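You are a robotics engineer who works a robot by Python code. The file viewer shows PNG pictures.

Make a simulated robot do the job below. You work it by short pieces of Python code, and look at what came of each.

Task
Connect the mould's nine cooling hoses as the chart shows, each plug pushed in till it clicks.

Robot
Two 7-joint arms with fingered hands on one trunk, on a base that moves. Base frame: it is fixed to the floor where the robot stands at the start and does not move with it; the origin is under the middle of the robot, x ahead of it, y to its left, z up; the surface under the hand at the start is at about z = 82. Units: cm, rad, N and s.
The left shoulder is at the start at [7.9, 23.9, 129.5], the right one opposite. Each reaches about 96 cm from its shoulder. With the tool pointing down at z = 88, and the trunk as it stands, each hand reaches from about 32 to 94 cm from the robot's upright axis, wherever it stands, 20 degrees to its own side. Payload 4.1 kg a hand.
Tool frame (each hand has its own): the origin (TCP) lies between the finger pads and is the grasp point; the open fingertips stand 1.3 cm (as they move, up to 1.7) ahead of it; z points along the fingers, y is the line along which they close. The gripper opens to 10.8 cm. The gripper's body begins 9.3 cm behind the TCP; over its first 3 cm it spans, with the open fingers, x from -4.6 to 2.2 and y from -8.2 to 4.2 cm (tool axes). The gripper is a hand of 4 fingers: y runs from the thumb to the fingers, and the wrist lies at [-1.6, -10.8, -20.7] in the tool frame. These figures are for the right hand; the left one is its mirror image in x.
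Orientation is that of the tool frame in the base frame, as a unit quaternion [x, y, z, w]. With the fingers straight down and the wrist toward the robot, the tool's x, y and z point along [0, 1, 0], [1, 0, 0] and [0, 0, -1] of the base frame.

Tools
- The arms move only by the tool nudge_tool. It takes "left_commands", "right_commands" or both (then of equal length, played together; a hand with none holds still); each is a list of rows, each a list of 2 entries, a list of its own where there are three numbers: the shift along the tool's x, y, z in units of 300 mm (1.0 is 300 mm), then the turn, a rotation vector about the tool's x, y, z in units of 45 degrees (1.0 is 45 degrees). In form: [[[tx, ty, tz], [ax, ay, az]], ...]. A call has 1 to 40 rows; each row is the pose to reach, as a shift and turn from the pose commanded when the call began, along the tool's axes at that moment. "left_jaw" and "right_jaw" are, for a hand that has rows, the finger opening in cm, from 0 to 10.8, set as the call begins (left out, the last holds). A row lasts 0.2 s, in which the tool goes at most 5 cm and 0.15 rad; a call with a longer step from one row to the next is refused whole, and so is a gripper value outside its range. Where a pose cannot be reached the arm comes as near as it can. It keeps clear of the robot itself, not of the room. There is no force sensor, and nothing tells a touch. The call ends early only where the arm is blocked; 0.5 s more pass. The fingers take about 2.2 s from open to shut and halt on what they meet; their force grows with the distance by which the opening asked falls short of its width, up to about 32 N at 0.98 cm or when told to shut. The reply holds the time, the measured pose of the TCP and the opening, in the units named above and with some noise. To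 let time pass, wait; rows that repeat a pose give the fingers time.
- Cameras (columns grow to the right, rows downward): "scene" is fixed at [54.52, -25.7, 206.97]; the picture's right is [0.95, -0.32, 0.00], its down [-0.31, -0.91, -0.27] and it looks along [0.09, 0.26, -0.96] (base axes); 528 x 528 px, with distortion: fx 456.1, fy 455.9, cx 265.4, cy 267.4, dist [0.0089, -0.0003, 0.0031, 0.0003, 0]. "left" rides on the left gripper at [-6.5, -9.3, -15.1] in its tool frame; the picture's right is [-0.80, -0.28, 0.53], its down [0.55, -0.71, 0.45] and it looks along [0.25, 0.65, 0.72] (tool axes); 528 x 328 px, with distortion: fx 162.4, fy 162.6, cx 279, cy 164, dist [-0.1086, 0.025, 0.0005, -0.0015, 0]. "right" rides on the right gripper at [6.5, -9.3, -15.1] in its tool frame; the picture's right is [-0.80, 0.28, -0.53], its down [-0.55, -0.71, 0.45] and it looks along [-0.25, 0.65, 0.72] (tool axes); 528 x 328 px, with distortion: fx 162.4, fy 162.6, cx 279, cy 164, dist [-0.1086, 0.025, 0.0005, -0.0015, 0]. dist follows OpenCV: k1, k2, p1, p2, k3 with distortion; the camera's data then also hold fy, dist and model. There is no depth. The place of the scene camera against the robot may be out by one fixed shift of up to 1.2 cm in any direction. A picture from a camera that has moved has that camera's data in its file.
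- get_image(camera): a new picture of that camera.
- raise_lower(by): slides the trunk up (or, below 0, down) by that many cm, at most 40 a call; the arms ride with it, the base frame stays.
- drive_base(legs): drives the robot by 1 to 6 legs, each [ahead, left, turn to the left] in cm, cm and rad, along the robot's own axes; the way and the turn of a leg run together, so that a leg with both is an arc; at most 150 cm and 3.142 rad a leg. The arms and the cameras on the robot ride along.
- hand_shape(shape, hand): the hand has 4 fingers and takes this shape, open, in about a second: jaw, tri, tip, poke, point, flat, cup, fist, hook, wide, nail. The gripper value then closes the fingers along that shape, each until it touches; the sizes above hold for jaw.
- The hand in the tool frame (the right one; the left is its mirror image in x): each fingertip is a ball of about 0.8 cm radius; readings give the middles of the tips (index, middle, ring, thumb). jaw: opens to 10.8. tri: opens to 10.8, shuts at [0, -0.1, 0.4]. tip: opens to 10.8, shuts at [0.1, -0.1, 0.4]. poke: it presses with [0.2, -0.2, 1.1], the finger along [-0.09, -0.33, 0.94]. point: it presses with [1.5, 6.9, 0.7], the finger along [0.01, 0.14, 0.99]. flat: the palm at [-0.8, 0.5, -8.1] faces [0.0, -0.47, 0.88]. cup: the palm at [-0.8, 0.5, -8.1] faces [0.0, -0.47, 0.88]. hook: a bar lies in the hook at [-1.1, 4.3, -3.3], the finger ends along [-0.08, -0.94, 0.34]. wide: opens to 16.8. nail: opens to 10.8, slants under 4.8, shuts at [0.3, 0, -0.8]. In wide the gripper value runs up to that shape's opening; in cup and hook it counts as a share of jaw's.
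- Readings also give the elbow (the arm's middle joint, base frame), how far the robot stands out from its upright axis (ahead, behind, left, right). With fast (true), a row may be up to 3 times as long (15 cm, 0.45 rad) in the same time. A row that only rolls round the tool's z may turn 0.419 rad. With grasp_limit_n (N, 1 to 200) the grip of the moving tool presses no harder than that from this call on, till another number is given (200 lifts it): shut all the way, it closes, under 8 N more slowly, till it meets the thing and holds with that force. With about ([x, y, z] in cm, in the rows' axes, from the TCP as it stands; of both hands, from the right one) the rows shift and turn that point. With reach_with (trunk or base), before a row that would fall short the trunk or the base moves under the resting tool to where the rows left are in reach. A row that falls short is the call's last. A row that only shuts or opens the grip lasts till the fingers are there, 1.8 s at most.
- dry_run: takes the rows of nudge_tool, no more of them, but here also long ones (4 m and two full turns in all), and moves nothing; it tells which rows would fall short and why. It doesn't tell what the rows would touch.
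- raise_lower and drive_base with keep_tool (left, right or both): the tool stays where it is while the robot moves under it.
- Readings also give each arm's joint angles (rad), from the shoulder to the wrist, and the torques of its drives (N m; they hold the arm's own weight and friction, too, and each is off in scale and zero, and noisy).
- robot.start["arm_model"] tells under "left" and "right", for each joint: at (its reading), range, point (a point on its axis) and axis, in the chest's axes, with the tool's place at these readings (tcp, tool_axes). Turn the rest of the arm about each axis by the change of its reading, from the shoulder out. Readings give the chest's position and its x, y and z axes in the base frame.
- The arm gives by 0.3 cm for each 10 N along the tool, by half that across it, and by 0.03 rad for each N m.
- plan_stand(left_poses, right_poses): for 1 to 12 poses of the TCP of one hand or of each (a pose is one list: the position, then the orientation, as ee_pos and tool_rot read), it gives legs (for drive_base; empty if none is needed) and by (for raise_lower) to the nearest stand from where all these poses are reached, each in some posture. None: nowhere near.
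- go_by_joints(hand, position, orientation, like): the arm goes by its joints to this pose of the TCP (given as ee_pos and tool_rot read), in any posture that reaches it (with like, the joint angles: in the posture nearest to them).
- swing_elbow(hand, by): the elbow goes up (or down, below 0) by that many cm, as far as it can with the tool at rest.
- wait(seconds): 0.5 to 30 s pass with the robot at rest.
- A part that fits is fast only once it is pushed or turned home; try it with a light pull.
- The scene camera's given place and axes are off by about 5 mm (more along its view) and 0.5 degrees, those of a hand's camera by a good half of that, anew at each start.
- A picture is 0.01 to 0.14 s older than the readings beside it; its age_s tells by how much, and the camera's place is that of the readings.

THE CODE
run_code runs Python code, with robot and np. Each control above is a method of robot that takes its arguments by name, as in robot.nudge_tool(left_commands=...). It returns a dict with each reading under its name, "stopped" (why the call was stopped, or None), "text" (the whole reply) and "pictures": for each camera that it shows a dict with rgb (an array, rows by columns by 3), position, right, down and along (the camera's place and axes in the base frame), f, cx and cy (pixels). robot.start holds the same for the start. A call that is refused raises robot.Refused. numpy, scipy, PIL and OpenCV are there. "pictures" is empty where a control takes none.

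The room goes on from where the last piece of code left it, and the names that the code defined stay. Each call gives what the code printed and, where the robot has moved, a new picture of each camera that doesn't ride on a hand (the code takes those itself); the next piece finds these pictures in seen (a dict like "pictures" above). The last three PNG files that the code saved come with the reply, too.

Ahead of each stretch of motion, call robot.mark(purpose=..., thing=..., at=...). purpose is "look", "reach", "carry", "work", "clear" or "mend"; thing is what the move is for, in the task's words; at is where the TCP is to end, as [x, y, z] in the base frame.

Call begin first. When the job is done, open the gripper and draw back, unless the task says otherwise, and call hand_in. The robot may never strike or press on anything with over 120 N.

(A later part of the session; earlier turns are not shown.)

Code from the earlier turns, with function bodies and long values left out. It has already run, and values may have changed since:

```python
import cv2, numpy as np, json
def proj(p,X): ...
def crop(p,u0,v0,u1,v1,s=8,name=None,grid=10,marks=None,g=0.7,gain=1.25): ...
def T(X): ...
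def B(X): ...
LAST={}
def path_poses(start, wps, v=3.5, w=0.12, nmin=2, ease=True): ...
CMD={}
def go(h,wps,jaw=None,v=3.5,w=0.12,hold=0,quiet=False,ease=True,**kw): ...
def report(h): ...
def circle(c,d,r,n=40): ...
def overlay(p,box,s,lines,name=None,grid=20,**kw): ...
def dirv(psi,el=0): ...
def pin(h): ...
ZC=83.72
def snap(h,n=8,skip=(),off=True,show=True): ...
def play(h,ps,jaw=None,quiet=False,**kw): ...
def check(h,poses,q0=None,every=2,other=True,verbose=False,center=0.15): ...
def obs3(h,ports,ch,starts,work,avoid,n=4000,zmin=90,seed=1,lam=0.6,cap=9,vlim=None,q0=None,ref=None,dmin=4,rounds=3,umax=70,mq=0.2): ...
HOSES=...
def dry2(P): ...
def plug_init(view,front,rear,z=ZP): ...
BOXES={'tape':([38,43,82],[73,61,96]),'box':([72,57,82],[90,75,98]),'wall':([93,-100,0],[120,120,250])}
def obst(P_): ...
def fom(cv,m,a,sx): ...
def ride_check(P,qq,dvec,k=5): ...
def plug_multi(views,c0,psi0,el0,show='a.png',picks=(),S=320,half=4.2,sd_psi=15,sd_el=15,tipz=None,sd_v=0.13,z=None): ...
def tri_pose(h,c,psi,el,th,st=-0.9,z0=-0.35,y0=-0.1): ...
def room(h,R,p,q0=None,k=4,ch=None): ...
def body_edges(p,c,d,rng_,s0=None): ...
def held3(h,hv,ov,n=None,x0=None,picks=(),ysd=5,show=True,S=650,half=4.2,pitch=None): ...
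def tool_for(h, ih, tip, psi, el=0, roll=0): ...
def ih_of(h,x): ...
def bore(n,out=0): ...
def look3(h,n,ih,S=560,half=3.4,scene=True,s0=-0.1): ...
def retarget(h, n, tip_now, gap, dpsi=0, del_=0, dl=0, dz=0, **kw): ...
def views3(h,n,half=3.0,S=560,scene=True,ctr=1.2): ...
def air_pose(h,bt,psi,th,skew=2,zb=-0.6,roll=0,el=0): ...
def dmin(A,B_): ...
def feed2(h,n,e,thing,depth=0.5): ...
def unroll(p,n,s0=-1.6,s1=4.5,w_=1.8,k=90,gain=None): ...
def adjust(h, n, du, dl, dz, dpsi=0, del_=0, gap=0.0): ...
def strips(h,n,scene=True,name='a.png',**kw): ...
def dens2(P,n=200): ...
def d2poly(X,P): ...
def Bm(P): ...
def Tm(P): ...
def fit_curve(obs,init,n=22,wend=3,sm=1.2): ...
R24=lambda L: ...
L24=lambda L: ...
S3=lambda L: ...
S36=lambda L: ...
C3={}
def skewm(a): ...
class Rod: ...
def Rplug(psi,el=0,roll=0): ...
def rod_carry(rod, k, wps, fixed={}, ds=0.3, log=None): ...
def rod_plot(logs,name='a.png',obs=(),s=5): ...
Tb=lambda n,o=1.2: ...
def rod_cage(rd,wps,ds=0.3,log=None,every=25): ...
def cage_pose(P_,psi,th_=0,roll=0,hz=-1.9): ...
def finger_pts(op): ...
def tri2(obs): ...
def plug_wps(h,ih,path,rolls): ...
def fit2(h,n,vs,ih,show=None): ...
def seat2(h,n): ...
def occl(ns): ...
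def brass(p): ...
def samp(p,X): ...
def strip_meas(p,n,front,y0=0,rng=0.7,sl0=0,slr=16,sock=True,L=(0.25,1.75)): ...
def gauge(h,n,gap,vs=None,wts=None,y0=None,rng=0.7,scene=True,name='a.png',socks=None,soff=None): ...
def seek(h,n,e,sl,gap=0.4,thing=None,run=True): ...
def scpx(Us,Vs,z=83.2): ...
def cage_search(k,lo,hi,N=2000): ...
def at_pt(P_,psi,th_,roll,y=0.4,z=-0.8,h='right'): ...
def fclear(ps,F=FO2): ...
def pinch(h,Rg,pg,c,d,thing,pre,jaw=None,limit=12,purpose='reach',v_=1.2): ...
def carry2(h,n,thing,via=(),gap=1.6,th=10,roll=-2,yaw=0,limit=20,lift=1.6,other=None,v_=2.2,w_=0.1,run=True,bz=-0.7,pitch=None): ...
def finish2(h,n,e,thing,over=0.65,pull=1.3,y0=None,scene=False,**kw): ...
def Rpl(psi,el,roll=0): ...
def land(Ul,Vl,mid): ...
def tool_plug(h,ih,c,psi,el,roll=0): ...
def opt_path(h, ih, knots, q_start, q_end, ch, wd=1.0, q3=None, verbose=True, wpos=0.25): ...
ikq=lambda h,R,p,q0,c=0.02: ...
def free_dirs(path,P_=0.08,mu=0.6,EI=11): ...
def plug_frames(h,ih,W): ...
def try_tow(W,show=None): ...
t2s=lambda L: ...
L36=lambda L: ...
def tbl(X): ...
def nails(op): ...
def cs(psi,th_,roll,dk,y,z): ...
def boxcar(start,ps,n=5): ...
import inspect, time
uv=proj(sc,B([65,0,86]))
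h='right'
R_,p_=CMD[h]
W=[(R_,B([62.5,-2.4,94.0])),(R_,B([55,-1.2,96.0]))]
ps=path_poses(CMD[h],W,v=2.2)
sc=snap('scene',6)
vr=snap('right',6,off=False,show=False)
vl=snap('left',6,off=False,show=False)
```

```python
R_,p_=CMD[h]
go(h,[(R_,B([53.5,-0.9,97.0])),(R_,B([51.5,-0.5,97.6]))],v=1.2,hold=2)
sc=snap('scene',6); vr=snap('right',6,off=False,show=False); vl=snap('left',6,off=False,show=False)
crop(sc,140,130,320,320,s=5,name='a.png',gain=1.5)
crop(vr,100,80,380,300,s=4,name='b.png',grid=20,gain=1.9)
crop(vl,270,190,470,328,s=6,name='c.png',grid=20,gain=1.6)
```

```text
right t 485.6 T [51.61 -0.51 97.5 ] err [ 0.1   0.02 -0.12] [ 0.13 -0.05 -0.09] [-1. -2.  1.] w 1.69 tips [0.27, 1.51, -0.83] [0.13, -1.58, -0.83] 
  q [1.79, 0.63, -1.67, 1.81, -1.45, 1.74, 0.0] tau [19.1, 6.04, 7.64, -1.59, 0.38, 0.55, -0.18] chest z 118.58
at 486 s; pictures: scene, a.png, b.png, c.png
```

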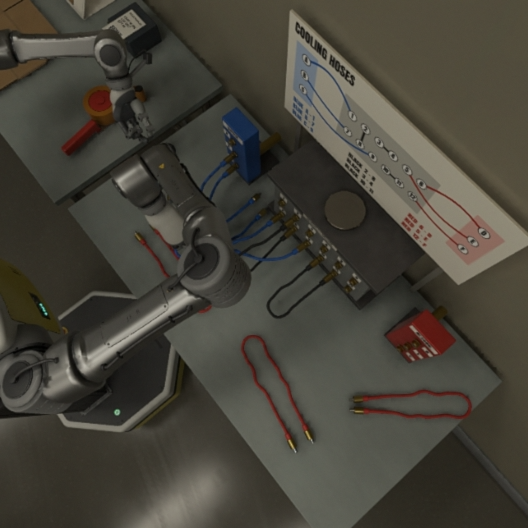

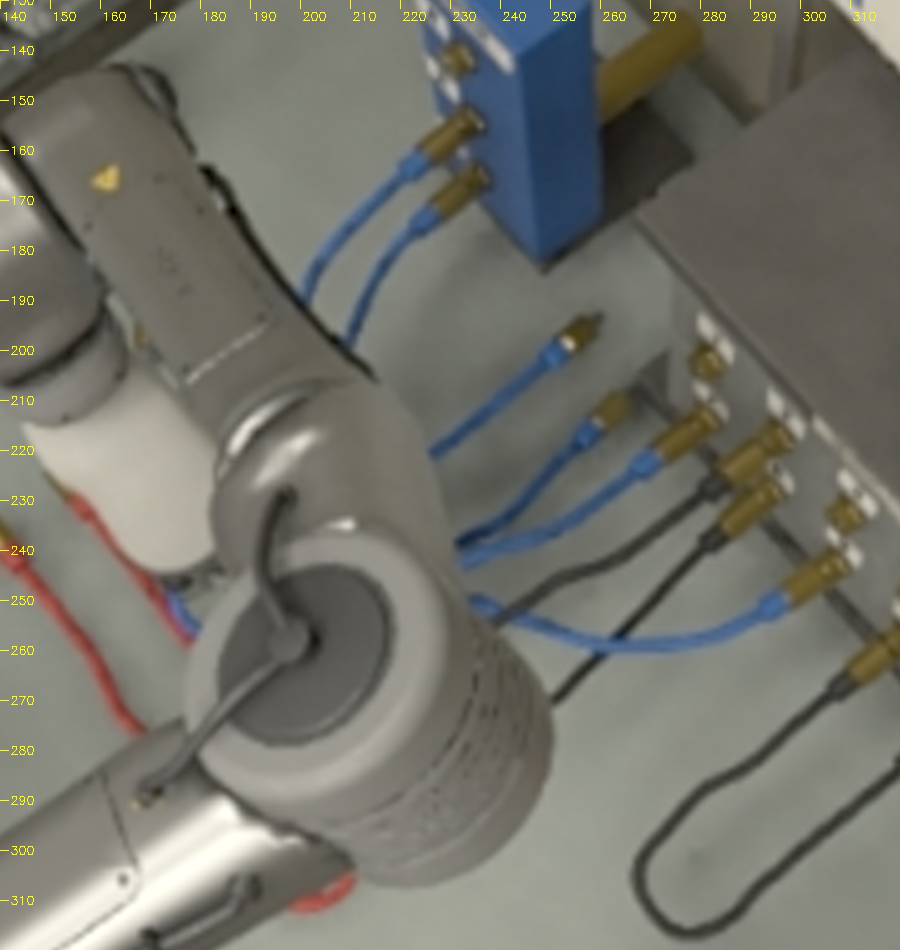

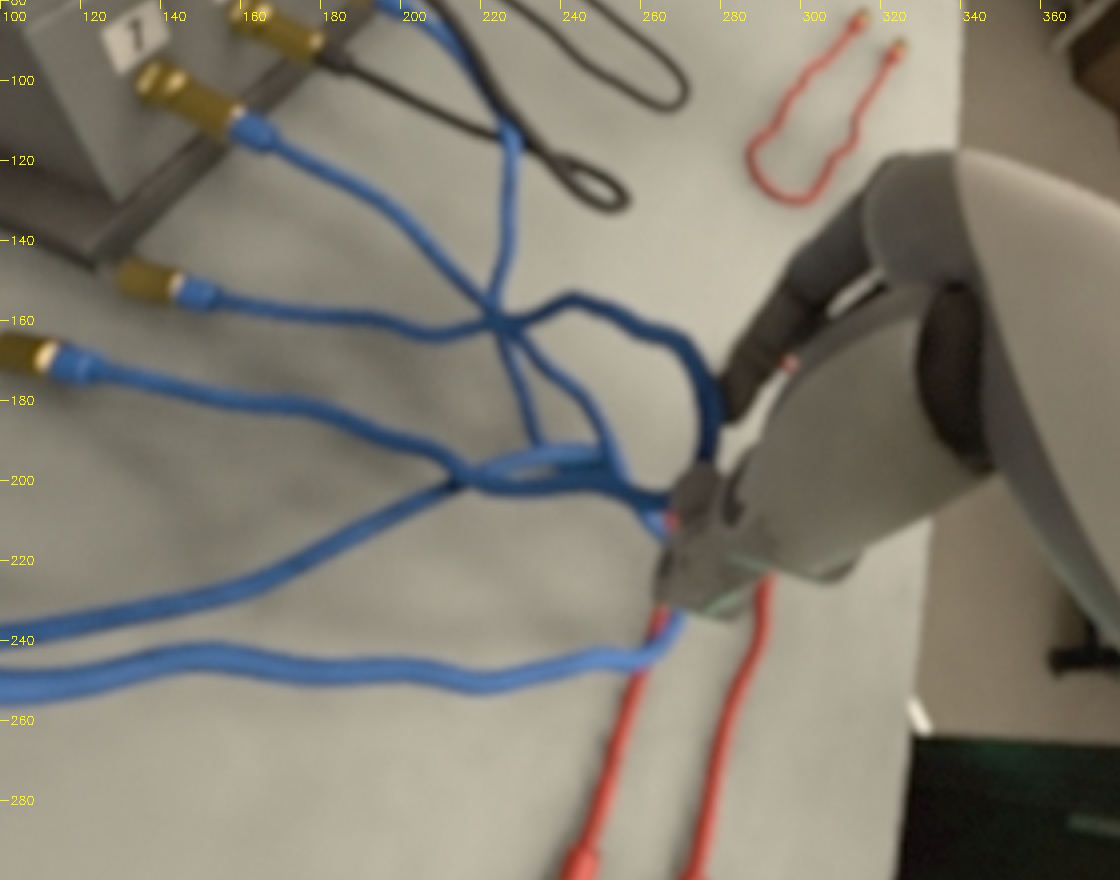

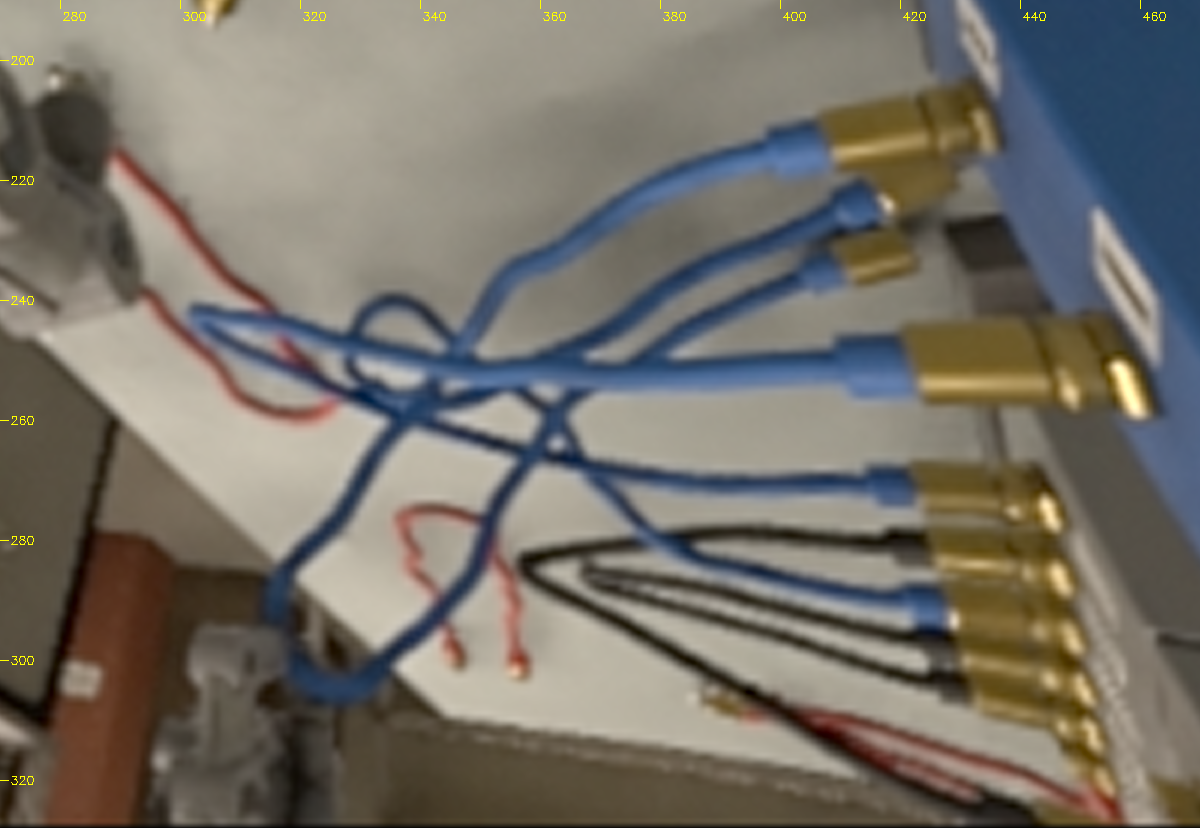

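```python
vr=snap('right',16,off=False,show=False); vl=snap('left',16,off=False,show=False)
Rt,t=vr['tool'];ft=[t+Rt@np.array(x) for x in LAST['right_fingertips']]
print([T(x).round(1) for x in ft],LAST['right_fingertips'])
cols=[(255,0,255),(0,255,0),(255,255,0),(0,255,255)]
overlay(vr,(245,150,315,230),12,[(circle(x,x-vr['position'],0.8),c) for x,c in zip(ft,cols)],name='b.png',gain=2.6,g=0.8)
overlay(vl,(285,270,355,328),14,[(circle(x,x-vl['position'],0.8),c) for x,c in zip(ft,cols)],name='c.png',gain=2.2,g=0.8)
print(LAST['text'])
```

```text
[array([51.7, -2.1, 98.3]), array([ 50.3,  -0.5, 102.9]), array([ 48.3,  -0.2, 103.6]), array([51.8,  1. , 98.5])] [[0.27, 1.51, -0.83], [-0.81, -0.4, -5.43], [-2.71, -0.66, -6.28], [0.13, -1.58, -0.83]]
time_s: 485.6
left_ee_pos: [45.94, 48.17, 96.44]
left_tool_rot: [-0.279, 0.797, -0.534, -0.034]
left_gripper_width: 2.61
left_shape: nail
left_fingertips: [[-0.2, 2.04, -0.72], [1.03, -0.41, -5.14], [2.77, -0.68, -5.97], [0.03, -2.15, -0.85]]
left_joint angles: [1.103, 1.168, -1.183, 1.442, -1.033, 1.456, -0.991]
left_joint torques: [20.77, 12.98, 9.48, 0.46, 1.49, -0.01, 0.1]
left_elbow: [12.05, 68.73, 116.97]
right_ee_pos: [48.46, 17.82, 97.51]
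right_tool_rot: [0.987, 0.144, 0.042, -0.056]
right_gripper_width: 1.69
right_shape: nail
right_fingertips: [[0.27, 1.51, -0.83], [-0.81, -0.4, -5.43], [-2.71, -0.66, -6.28], [0.13, -1.58, -0.83]]
right_joint angles: [1.787, 0.628, -1.672, 1.806, -1.454, 1.74, 0.003]
right_joint torques: [19.1, 6.04, 7.64, -1.59, 0.38, 0.55, -0.18]
right_elbow: [52.72, -4.28, 131.31]
right joints allow a turn about the tool's z of: [3.316, -4.363]
trunk travel left (down, up): [-69.3, 24.7]
robot x, y, heading: [-0.2, 7.12, 0.367]
stands out: [71.3, 28.9, 60.2, 36.4]
chest position: [-0.1, 7.68, 118.58]
chest axes: [[0.9336, 0.3582, -0.0045], [-0.3582, 0.9337, -0.0014], [0.0037, 0.0029, 1.0]]
at 486 s; pictures: b.png, c.png
```

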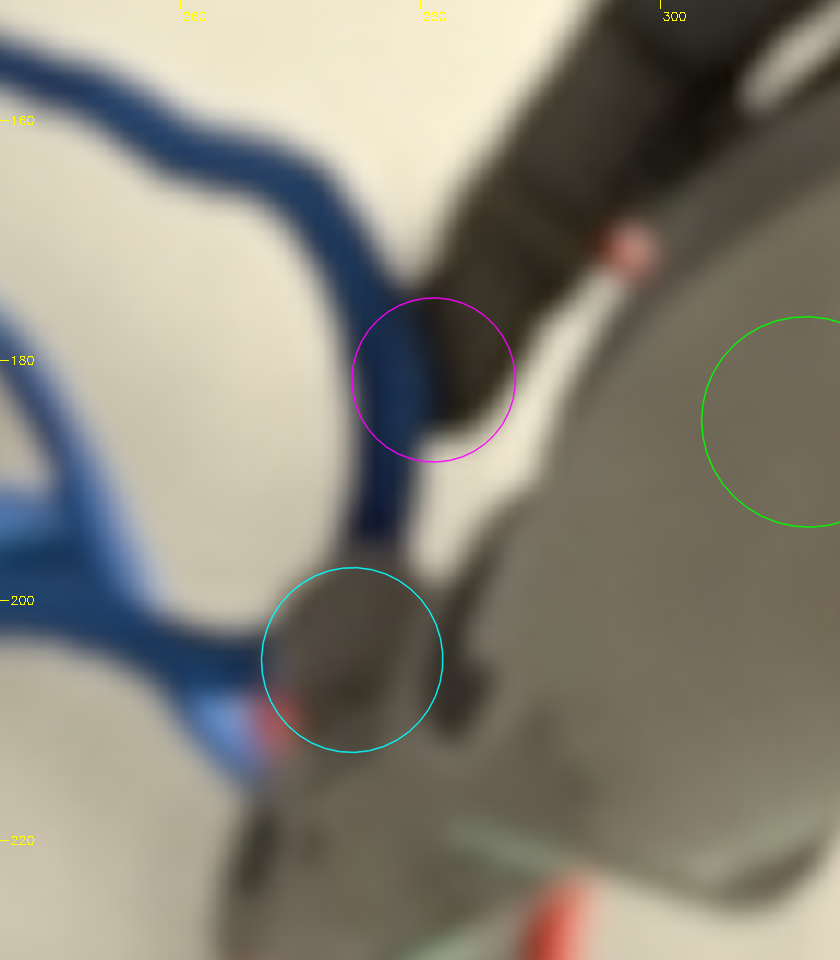

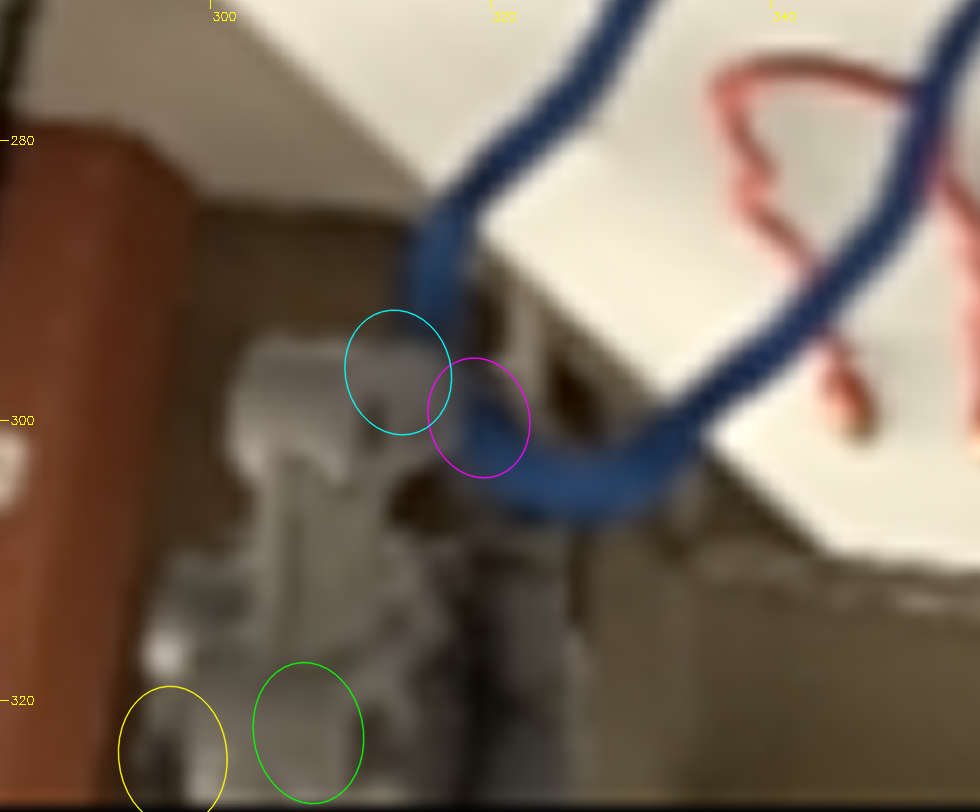

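```python
R_,p_=CMD[h]
W=[(R_,B([46.5,0.8,95.0])),(R_,B([42.8,1.6,91.0]))]
ps=path_poses(CMD[h],W,v=1.6);check(h,ps)
play(h,ps)
vr=snap('right',8,off=False,show=False); vl=snap('left',8,off=False,show=False)
crop(vr,60,80,340,300,s=4,name='b.png',grid=20,gain=1.9)
crop(vl,250,190,470,328,s=5.5,name='c.png',grid=20,gain=1.6)
```

```text
rows 10 margin 0.29 ik err 0.0 q end [1.83, 0.45, -1.85, 1.95, -1.41, 1.51, 0.28]
   [(6.8, ('dip', 'h_b2'), 9), (7.4, ('thumbIP', 'h_b2'), 9), (7.9, ('mid', 'h_b2'), 9), (8.1, ('dip', 'h_b1'), 6), (8.6, ('pip', 'h_b1'), 9), (8.9, ('mid', 'h_b1'), 6), (9.2, ('ring', 'h_b2'), 9)]
right t 488.1 T [42.78  1.58 90.76] err [-0.02 -0.   -0.26] [-0.02 -0.03 -0.22] [-0. -2. -1.] w 1.89 tips [0.16, 1.82, -0.67] [-0.05, -1.89, -0.76] 
  q [1.71, 0.47, -1.72, 1.96, -1.48, 1.66, 0.32] tau [17.87, 5.6, 7.01, -0.41, 0.62, 0.5, -0.1] chest z 118.58
at 488 s; pictures: scene, b.png, c.png
```

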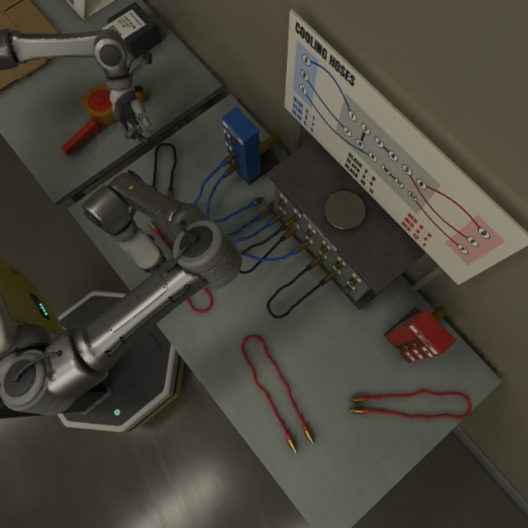

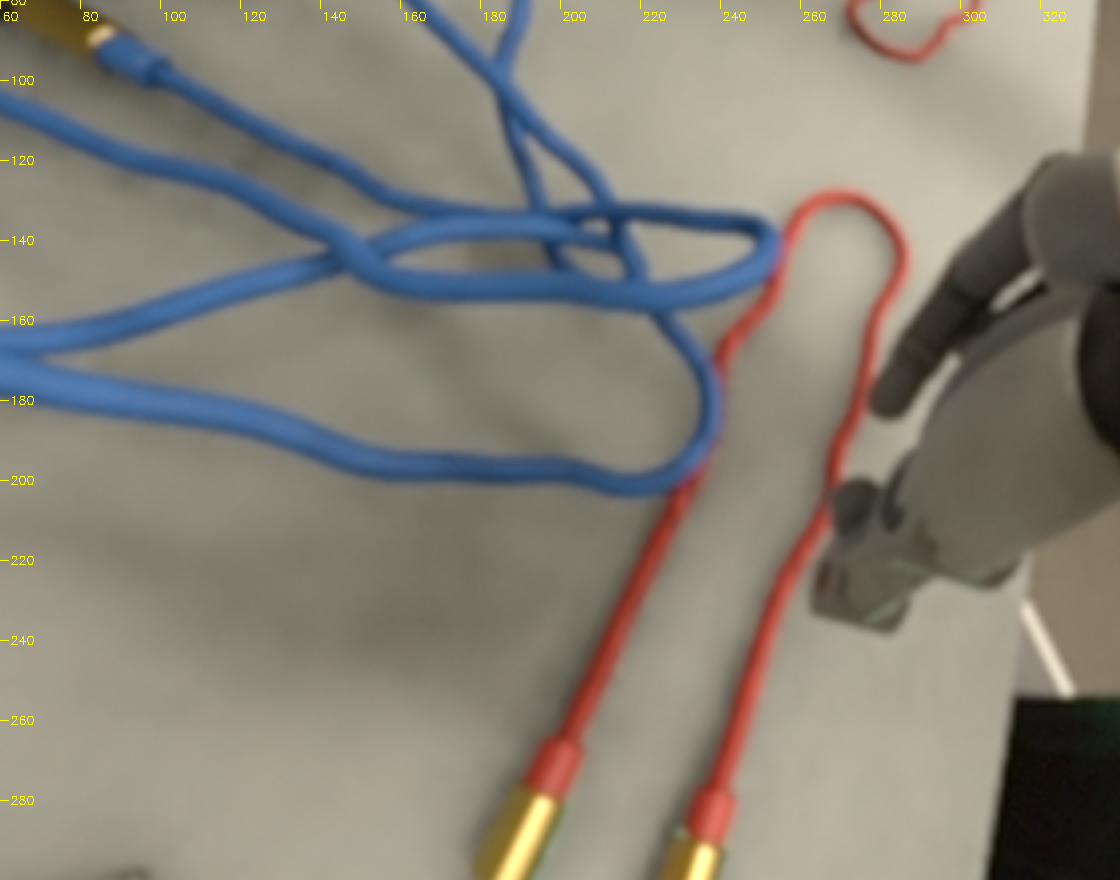

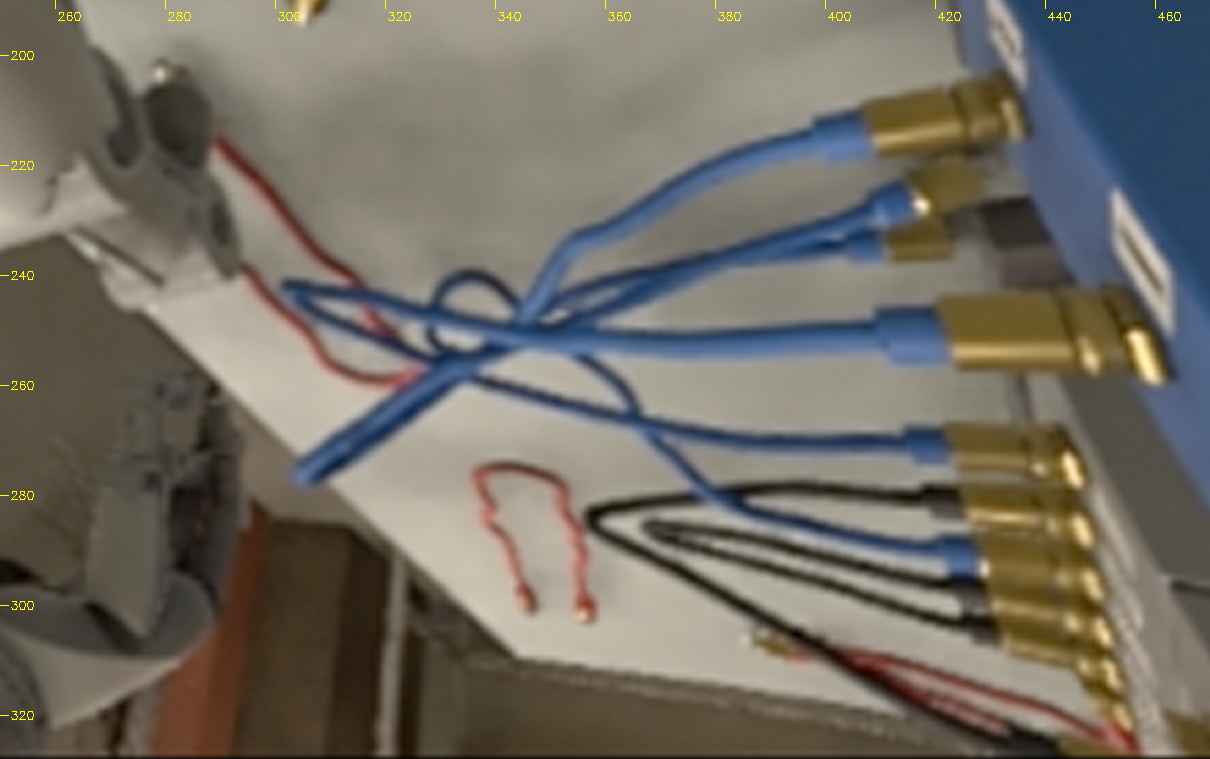

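```python
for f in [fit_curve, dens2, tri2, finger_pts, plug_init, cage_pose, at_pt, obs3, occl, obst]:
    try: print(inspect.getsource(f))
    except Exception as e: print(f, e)
sc=snap('scene',8);vr=snap('right',8); vl=snap('left',8)
crop(sc,170,160,300,280,s=7,name='a.png',gain=1.6)
crop(vr,0,20,280,220,s=4,name='b.png',grid=20,gain=1.9)
crop(vl,290,200,450,300,s=7,name='c.png',grid=10,gain=1.6)
```

```text
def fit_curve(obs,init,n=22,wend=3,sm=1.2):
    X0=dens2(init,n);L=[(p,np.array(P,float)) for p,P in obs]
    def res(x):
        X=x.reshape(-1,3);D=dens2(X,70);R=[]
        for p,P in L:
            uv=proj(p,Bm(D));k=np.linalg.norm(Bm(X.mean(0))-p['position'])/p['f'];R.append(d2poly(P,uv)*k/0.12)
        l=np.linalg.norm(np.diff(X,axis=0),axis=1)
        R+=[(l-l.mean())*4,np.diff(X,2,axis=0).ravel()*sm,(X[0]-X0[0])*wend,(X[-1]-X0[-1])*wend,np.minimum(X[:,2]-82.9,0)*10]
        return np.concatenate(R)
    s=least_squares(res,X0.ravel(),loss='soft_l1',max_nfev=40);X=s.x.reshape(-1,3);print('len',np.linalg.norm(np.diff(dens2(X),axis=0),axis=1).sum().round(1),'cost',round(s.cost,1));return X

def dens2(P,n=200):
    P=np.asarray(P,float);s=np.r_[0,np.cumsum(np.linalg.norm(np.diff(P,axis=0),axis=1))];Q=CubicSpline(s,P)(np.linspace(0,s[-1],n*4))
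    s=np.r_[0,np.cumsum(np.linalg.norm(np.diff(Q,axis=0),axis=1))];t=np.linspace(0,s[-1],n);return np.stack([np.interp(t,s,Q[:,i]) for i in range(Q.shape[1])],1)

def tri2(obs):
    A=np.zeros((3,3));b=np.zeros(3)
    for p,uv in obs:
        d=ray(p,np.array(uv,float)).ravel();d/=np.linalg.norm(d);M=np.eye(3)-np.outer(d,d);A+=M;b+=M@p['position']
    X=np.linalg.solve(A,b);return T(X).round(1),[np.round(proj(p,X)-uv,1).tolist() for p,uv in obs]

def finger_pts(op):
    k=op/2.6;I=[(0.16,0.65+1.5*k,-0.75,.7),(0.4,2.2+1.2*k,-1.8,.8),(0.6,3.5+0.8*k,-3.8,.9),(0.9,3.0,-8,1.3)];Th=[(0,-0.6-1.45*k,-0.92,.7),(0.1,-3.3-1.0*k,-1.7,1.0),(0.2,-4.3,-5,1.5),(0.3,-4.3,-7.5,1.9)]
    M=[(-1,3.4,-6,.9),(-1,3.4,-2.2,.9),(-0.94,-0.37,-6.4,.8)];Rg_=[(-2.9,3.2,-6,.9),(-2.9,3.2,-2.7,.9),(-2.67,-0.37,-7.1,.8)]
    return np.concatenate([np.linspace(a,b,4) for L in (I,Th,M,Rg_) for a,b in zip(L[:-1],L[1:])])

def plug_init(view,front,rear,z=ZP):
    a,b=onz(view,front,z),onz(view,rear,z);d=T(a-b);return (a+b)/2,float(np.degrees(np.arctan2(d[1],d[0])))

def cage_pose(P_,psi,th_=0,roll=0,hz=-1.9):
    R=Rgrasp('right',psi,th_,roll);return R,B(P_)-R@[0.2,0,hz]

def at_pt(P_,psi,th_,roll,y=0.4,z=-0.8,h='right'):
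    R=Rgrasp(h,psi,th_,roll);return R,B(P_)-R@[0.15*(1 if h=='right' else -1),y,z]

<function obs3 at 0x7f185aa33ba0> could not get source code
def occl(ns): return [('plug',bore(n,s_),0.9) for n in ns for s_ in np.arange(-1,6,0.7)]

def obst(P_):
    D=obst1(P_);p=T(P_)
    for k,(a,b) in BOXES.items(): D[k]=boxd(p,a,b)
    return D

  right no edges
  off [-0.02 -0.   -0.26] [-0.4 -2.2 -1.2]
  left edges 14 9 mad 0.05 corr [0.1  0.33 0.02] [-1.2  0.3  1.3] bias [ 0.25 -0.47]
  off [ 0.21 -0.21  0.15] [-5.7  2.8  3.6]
at 488 s; pictures: a.png, b.png, c.png
```

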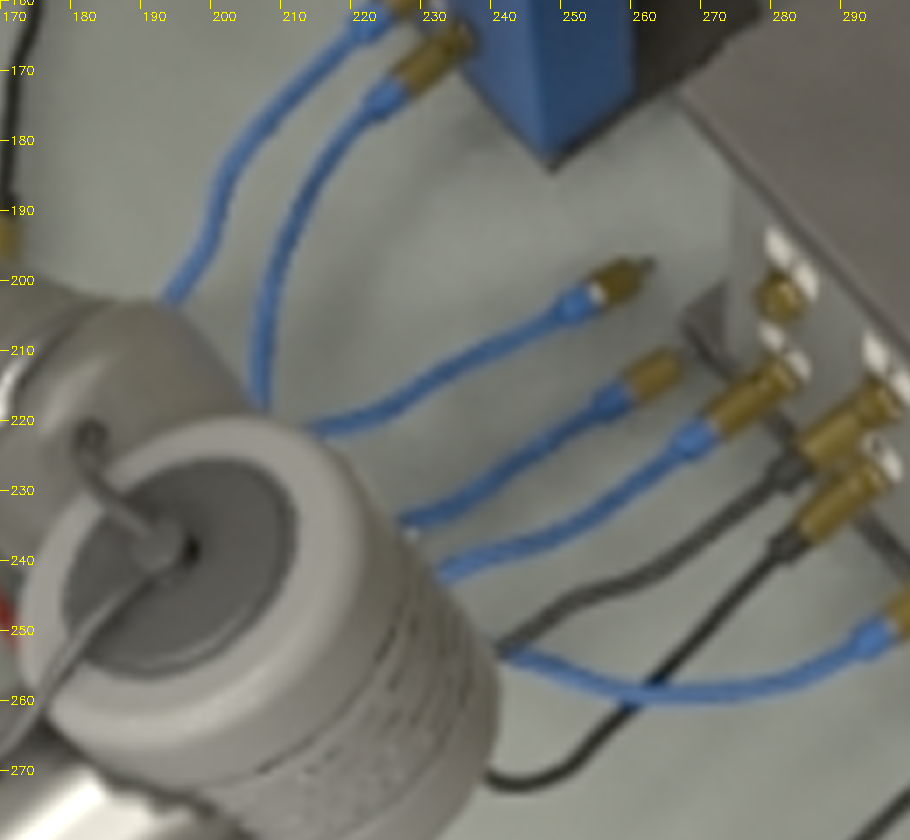

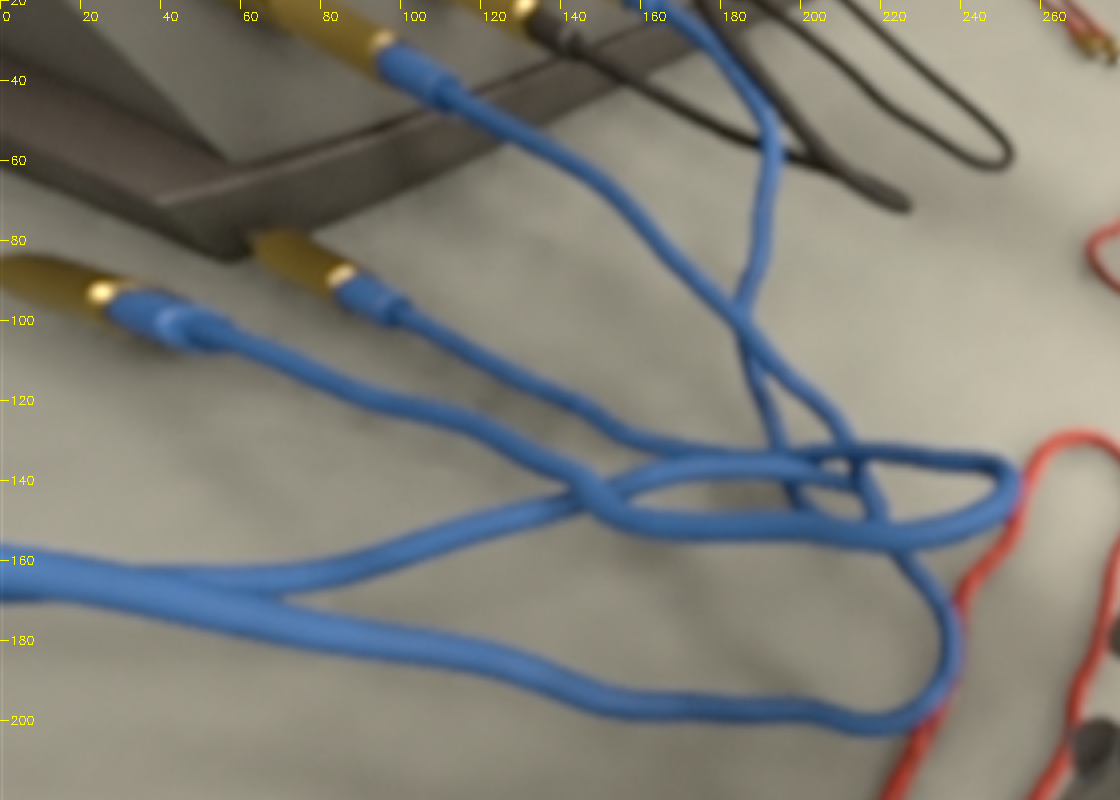

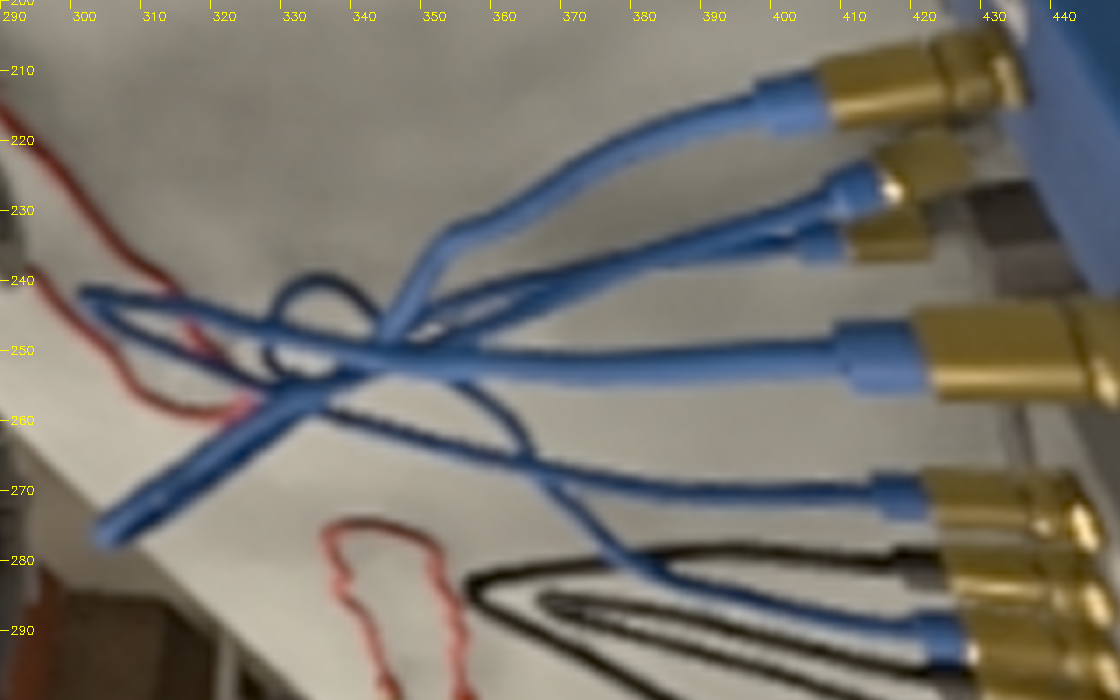

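```python
oR=[(100,98),(125,112),(145,121),(158,129),(175,132),(203,134),(212,133),(230,134),(247,135),(253,140),(248,147),(235,153),(220,154),(195,151.5),(165,151),(153,147),(143,139),(120,127),(90,119),(58,104)]
oL=[(403,235),(385,237),(365,241),(350,245),(320,266),(304,277),(408,229),(385,237),(365,244),(353,249),(332,257),(318,267)]
oS=[(255,218.5),(247,224),(237,231),(228,234.5),(249,205),(237,211.5),(225,218.5),(214,221.5)]
print(tri2([(vr,(253,140)),(vl,(304,277))]),tri2([(vr,(100,98)),(vl,(403,235)),(sc,(255,218.5))]),tri2([(vr,(50,102)),(vl,(408,229)),(sc,(249,205))]))
init=[(70.7,-3.7,83.7),(62,-2.5,85),(56,-3.5,88),(50,-4,91),(47.5,-2,92.5),(50,0.5,91),(56,1.5,88),(62,2,86.5),(72.5,1.2,84.8)]
X3=fit_curve([(vr,oR),(vl,oL),(sc,oS)],init,n=24,wend=1.5)
print(X3.round(1))
L=[(Bm(dens2(X3)),(255,255,0))]
overlay(vr,(0,20,280,220),4,L,name='b.png',gain=1.9);overlay(vl,(290,200,450,300),7,L,name='c.png',gain=1.6)
c0,ps0=plug_init(sc,(266,211),(260,215));cR=plug_multi([vr,vl,sc],c0,ps0,-3,show='a.png')
c0,ps0=plug_init(sc,(261,199),(254.5,202),z=84);cL=plug_multi([vr,vl,sc],c0,ps0,-20,show=None,tipz=82.95)
```

```text
(array([47.8, -1.1, 94.2]), [[0.8, 2.6], [0.9, 0.8]]) (array([71. , -3.7, 83.3]), [[-2.0, -0.5], [-0.3, -0.1], [0.0, 0.5]]) (array([72.2,  0.4, 84.5]), [[-1.4, -0.1], [-0.6, 0.0], [0.3, 0.0]])
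len 57.5 cost 34.9
[[71.1 -3.6 83.4]
 [68.5 -3.5 83.6]
 [66.  -3.3 83.5]
 [63.5 -3.2 84. ]
 [61.6 -3.  85.6]
 [59.7 -1.7 86.8]
 [57.2 -2.1 87.2]
 [54.8 -3.  87.6]
 [52.6 -4.  88.6]
 [50.3 -4.  89.8]
 [48.8 -3.4 91.9]
 [47.8 -2.4 94. ]
 [48.3 -0.5 93. ]
 [50.2  0.2 91.6]
 [52.3  0.5 90.4]
 [54.5  0.9 89.4]
 [56.7  1.7 88.6]
 [58.9  1.4 88. ]
 [61.   1.7 87.2]
 [63.1  0.8 86.6]
 [65.5  1.1 86.3]
 [67.8  0.6 85.9]
 [70.2  0.4 85.2]
 [72.5  0.5 84.5]]
plug [73.75 -3.87 83.28 -5.55 -4.82 -0.14] [17, 19, 20] boot [71.82 -3.68 83.45] tip z 83.07 offs [ 0.03  0.06 -0.03 -0.04 -0.01 -0.03]
plug [ 75.02   0.31  83.49  -1.14 -13.13  -0.24] [10, 14, 18] boot [73.12  0.35 83.94] tip z 82.92 offs [ 0.01  0.   -0.03  0.   -0.02  0.01]
at 488 s; pictures: b.png, c.png, a.png
```

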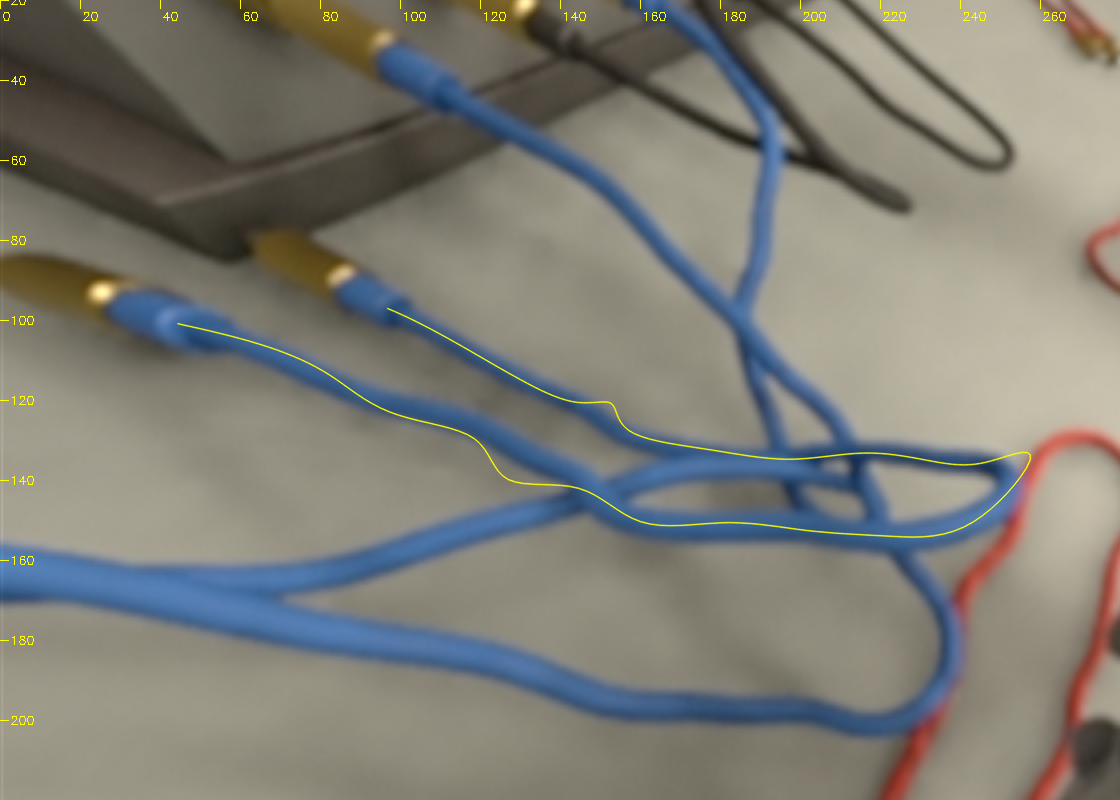

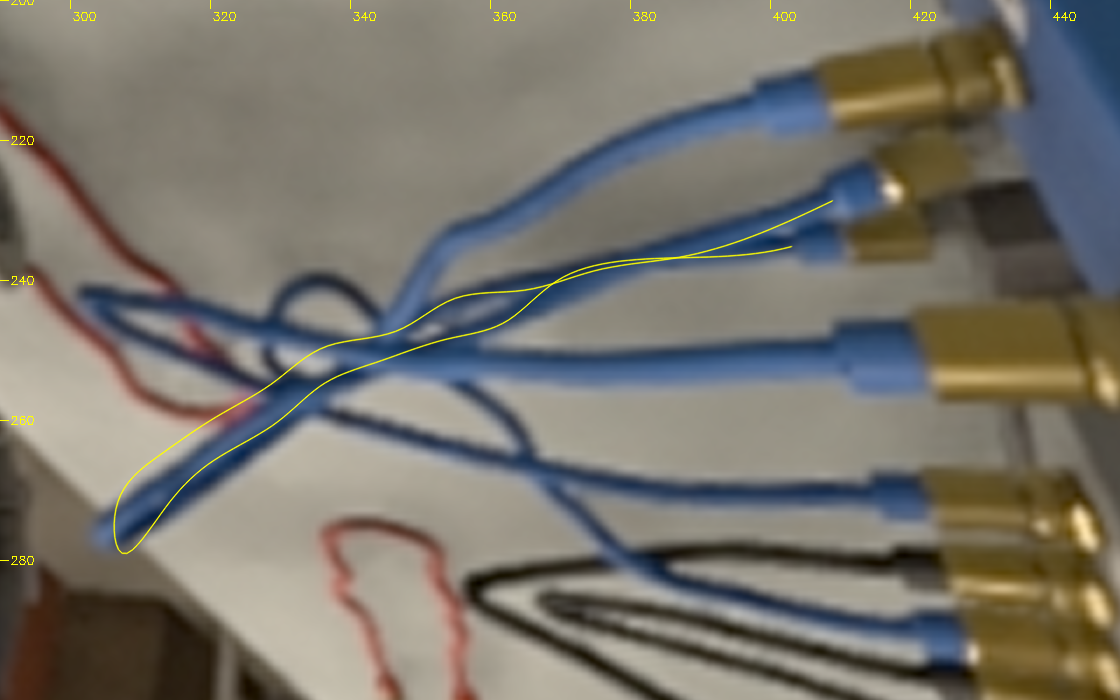

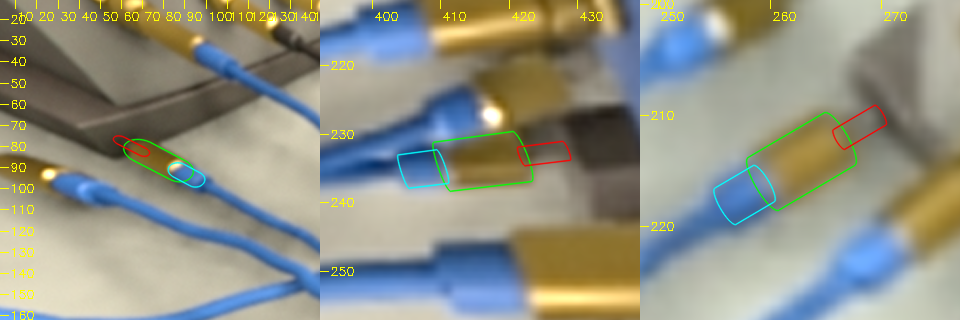

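```python
print(BOXES,HOSES.keys(),pin('right'),ZC)
def hose_d(R,p,op,X,h='right'):
    F=finger_pts(op)*([1,1,1,1] if h=='right' else [-1,1,1,1]);Pw=Tm(p+F[:,:3]@R.T)
    return round(float((np.linalg.norm(Pw[:,None]-X[None],axis=2)-F[:,3:4]).min()),2)
c,psi,el=cR;bt=c-dirv(psi,el)*1.97
p7=Tm(np.array([bore(7,s) for s in np.arange(-1,4.6,0.3)]));X7=dens2(C3['b2']) if 'b2' in C3 else None
print(C3.keys())
for th in (14,18,22,26):
  for roll in (0,-5,-10,5,10):
    Rg,pg=air_pose('right',bt,psi,th,skew=2,zb=-0.45,roll=roll,el=el)
    print(th,roll,T(Rg[:,2]).round(2),'7plug',hose_d(Rg,pg,2.4,p7)-0.8,'b2',round(hose_d(Rg,pg,2.4,X7)-0.35,2),room('right',Rg,pg,k=5))
```

```text
{'tape': ([38, 43, 82], [73, 61, 92]), 'box': ([72, 57, 82], [90, 75, 98]), 'wall': ([93, -100, 0], [120, 120, 250])} dict_keys(['k2', 'k3', 'b1', 'b2']) [ 0.12 -0.07 -0.85] 83.72
dict_keys(['b2', 'k3', 'k2', 'b1'])
14 0 [ 0.24 -0.03 -0.97] 7plug 0.0 b2 0.33 (0.44, [(-0.7, ('cam', 'supply')), (-0.2, ('w6', 'supply')), (1.1, ('mcp', 'h_b2')), (1.5, ('bracket', 'supply')), (1.5, ('pip', 'h_b2'))])
14 -5 [ 0.23 -0.11 -0.97] 7plug 0.29000000000000004 b2 0.57 (0.39, [(-0.9, ('cam', 'supply')), (-0.5, ('w6', 'supply')), (1.2, ('bracket', 'supply')), (1.4, ('pip', 'h_b2')), (1.7, ('mcp', 'p7'))])
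14 -10 [ 0.23 -0.2  -0.95] 7plug 0.6099999999999999 b2 0.94 (0.34, [(-0.9, ('cam', 'supply')), (-0.5, ('w6', 'supply')), (0.4, ('w6', 'sA')), (0.5, ('wrist', 'h_b2')), (1.1, ('bracket', 'supply'))])
14 5 [ 0.25  0.05 -0.97] 7plug -0.47000000000000003 b2 -0.17 (0.49, [(0.5, ('mcp', 'h_b2')), (0.6, ('cam', 'supply')), (0.9, ('w6', 'supply')), (1.7, ('pip', 'h_b2')), (2.2, ('wrist', 'h_b2'))])
14 10 [ 0.26  0.13 -0.96] 7plug -0.78 b2 -0.62 (0.54, [(-0.2, ('mcp', 'h_b2')), (1.2, ('w6', 'top')), (1.7, ('wrist', 'h_b2')), (2.0, ('pip', 'h_b2')), (2.2, ('cam', 'supply'))])
18 0 [ 0.31 -0.04 -0.95] 7plug 0.15999999999999992 b2 0.37 (0.45, [(0.4, ('cam', 'supply')), (0.8, ('w6', 'supply')), (1.1, ('mcp', 'h_b2')), (1.6, ('pip', 'h_b2')), (2.5, ('bracket', 'supply'))])
18 -5 [ 0.3  -0.12 -0.95] 7plug 0.3799999999999999 b2 0.6 (0.4, [(0.3, ('cam', 'supply')), (0.7, ('w6', 'supply')), (1.5, ('pip', 'h_b2')), (1.5, ('wrist', 'h_b2')), (1.8, ('mcp', 'h_b2'))])
18 -10 [ 0.29 -0.2  -0.94] 7plug 0.6699999999999999 b2 0.95 (0.36, [(0.1, ('wrist', 'h_b2')), (0.2, ('cam', 'supply')), (0.2, ('w6', 'sA')), (1.1, ('w6', 'h_b2')), (1.5, ('pip', 'h_b2'))])
18 5 [ 0.31  0.04 -0.95] 7plug -0.25 b2 -0.13 (0.5, [(0.4, ('mcp', 'h_b2')), (1.2, ('cam', 'supply')), (1.4, ('w6', 'supply')), (1.7, ('pip', 'h_b2')), (2.2, ('wrist', 'h_b2'))])
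18 10 [ 0.32  0.12 -0.94] 7plug -0.48000000000000004 b2 -0.56 (0.56, [(-0.2, ('mcp', 'h_b2')), (1.7, ('wrist', 'h_b2')), (2.0, ('pip', 'h_b2')), (2.4, ('w6', 'top')), (2.5, ('cam', 'supply'))])
22 0 [ 0.37 -0.05 -0.93] 7plug 0.3799999999999999 b2 0.42 (0.46, [(1.1, ('mcp', 'h_b2')), (1.5, ('cam', 'supply')), (1.6, ('pip', 'h_b2')), (1.8, ('w6', 'supply')), (2.5, ('wrist', 'h_b2'))])
22 -5 [ 0.36 -0.13 -0.92] 7plug 0.52 b2 0.64 (0.42, [(1.1, ('wrist', 'h_b2')), (1.4, ('cam', 'supply')), (1.5, ('pip', 'h_b2')), (1.7, ('mcp', 'h_b2')), (1.7, ('w6', 'sA'))])
22 -10 [ 0.36 -0.2  -0.91] 7plug 0.78 b2 0.97 (0.37, [(-0.3, ('wrist', 'h_b2')), (0.8, ('w6', 'h_b2')), (0.8, ('w6', 'sA')), (1.4, ('cam', 'supply')), (1.5, ('pip', 'h_b2'))])
22 5 [ 0.38  0.03 -0.92] 7plug 0.04999999999999993 b2 -0.09 (0.51, [(0.4, ('mcp', 'h_b2')), (1.8, ('pip', 'h_b2')), (2.0, ('cam', 'supply')), (2.2, ('w6', 'supply')), (2.2, ('wrist', 'h_b2'))])
22 10 [ 0.39  0.11 -0.92] 7plug -0.13 b2 -0.47 (0.57, [(-0.3, ('mcp', 'h_b2')), (1.7, ('wrist', 'h_b2')), (2.1, ('pip', 'h_b2')), (3.0, ('w6', 'supply')), (3.1, ('cam', 'supply'))])
26 0 [ 0.43 -0.06 -0.9 ] 7plug 0.5999999999999999 b2 0.44 (0.47, [(1.0, ('mcp', 'h_b2')), (1.7, ('pip', 'h_b2')), (2.0, ('wrist', 'h_b2')), (2.6, ('w6', 'h_b2')), (2.7, ('cam', 'supply'))])
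26 -5 [ 0.43 -0.13 -0.89] 7plug 0.7 b2 0.68 (0.42, [(0.6, ('wrist', 'h_b2')), (1.4, ('w6', 'h_b2')), (1.5, ('pip', 'h_b2')), (1.6, ('mcp', 'h_b2')), (2.2, ('w6', 'sA'))])
26 -10 [ 0.42 -0.21 -0.88] 7plug 0.9199999999999999 b2 0.99 (0.38, [(-0.7, ('wrist', 'h_b2')), (0.5, ('w6', 'h_b2')), (1.5, ('pip', 'h_b2')), (1.5, ('w6', 'sA')), (1.9, ('cam', 'pB'))])
26 5 [ 0.44  0.02 -0.9 ] 7plug 0.3799999999999999 b2 -0.04 (0.52, [(0.3, ('mcp', 'h_b2')), (1.9, ('pip', 'h_b2')), (2.2, ('wrist', 'h_b2')), (3.0, ('cam', 'supply')), (3.1, ('w6', 'supply'))])
26 10 [ 0.45  0.09 -0.89] 7plug 0.27 b2 -0.37 (0.57, [(-0.3, ('mcp', 'h_b2')), (1.8, ('wrist', 'h_b2')), (2.1, ('pip', 'h_b2')), (3.7, ('w6', 'supply')), (3.8, ('cam', 'supply'))])
at 488 s; pictures: none, as the robot has not moved
```

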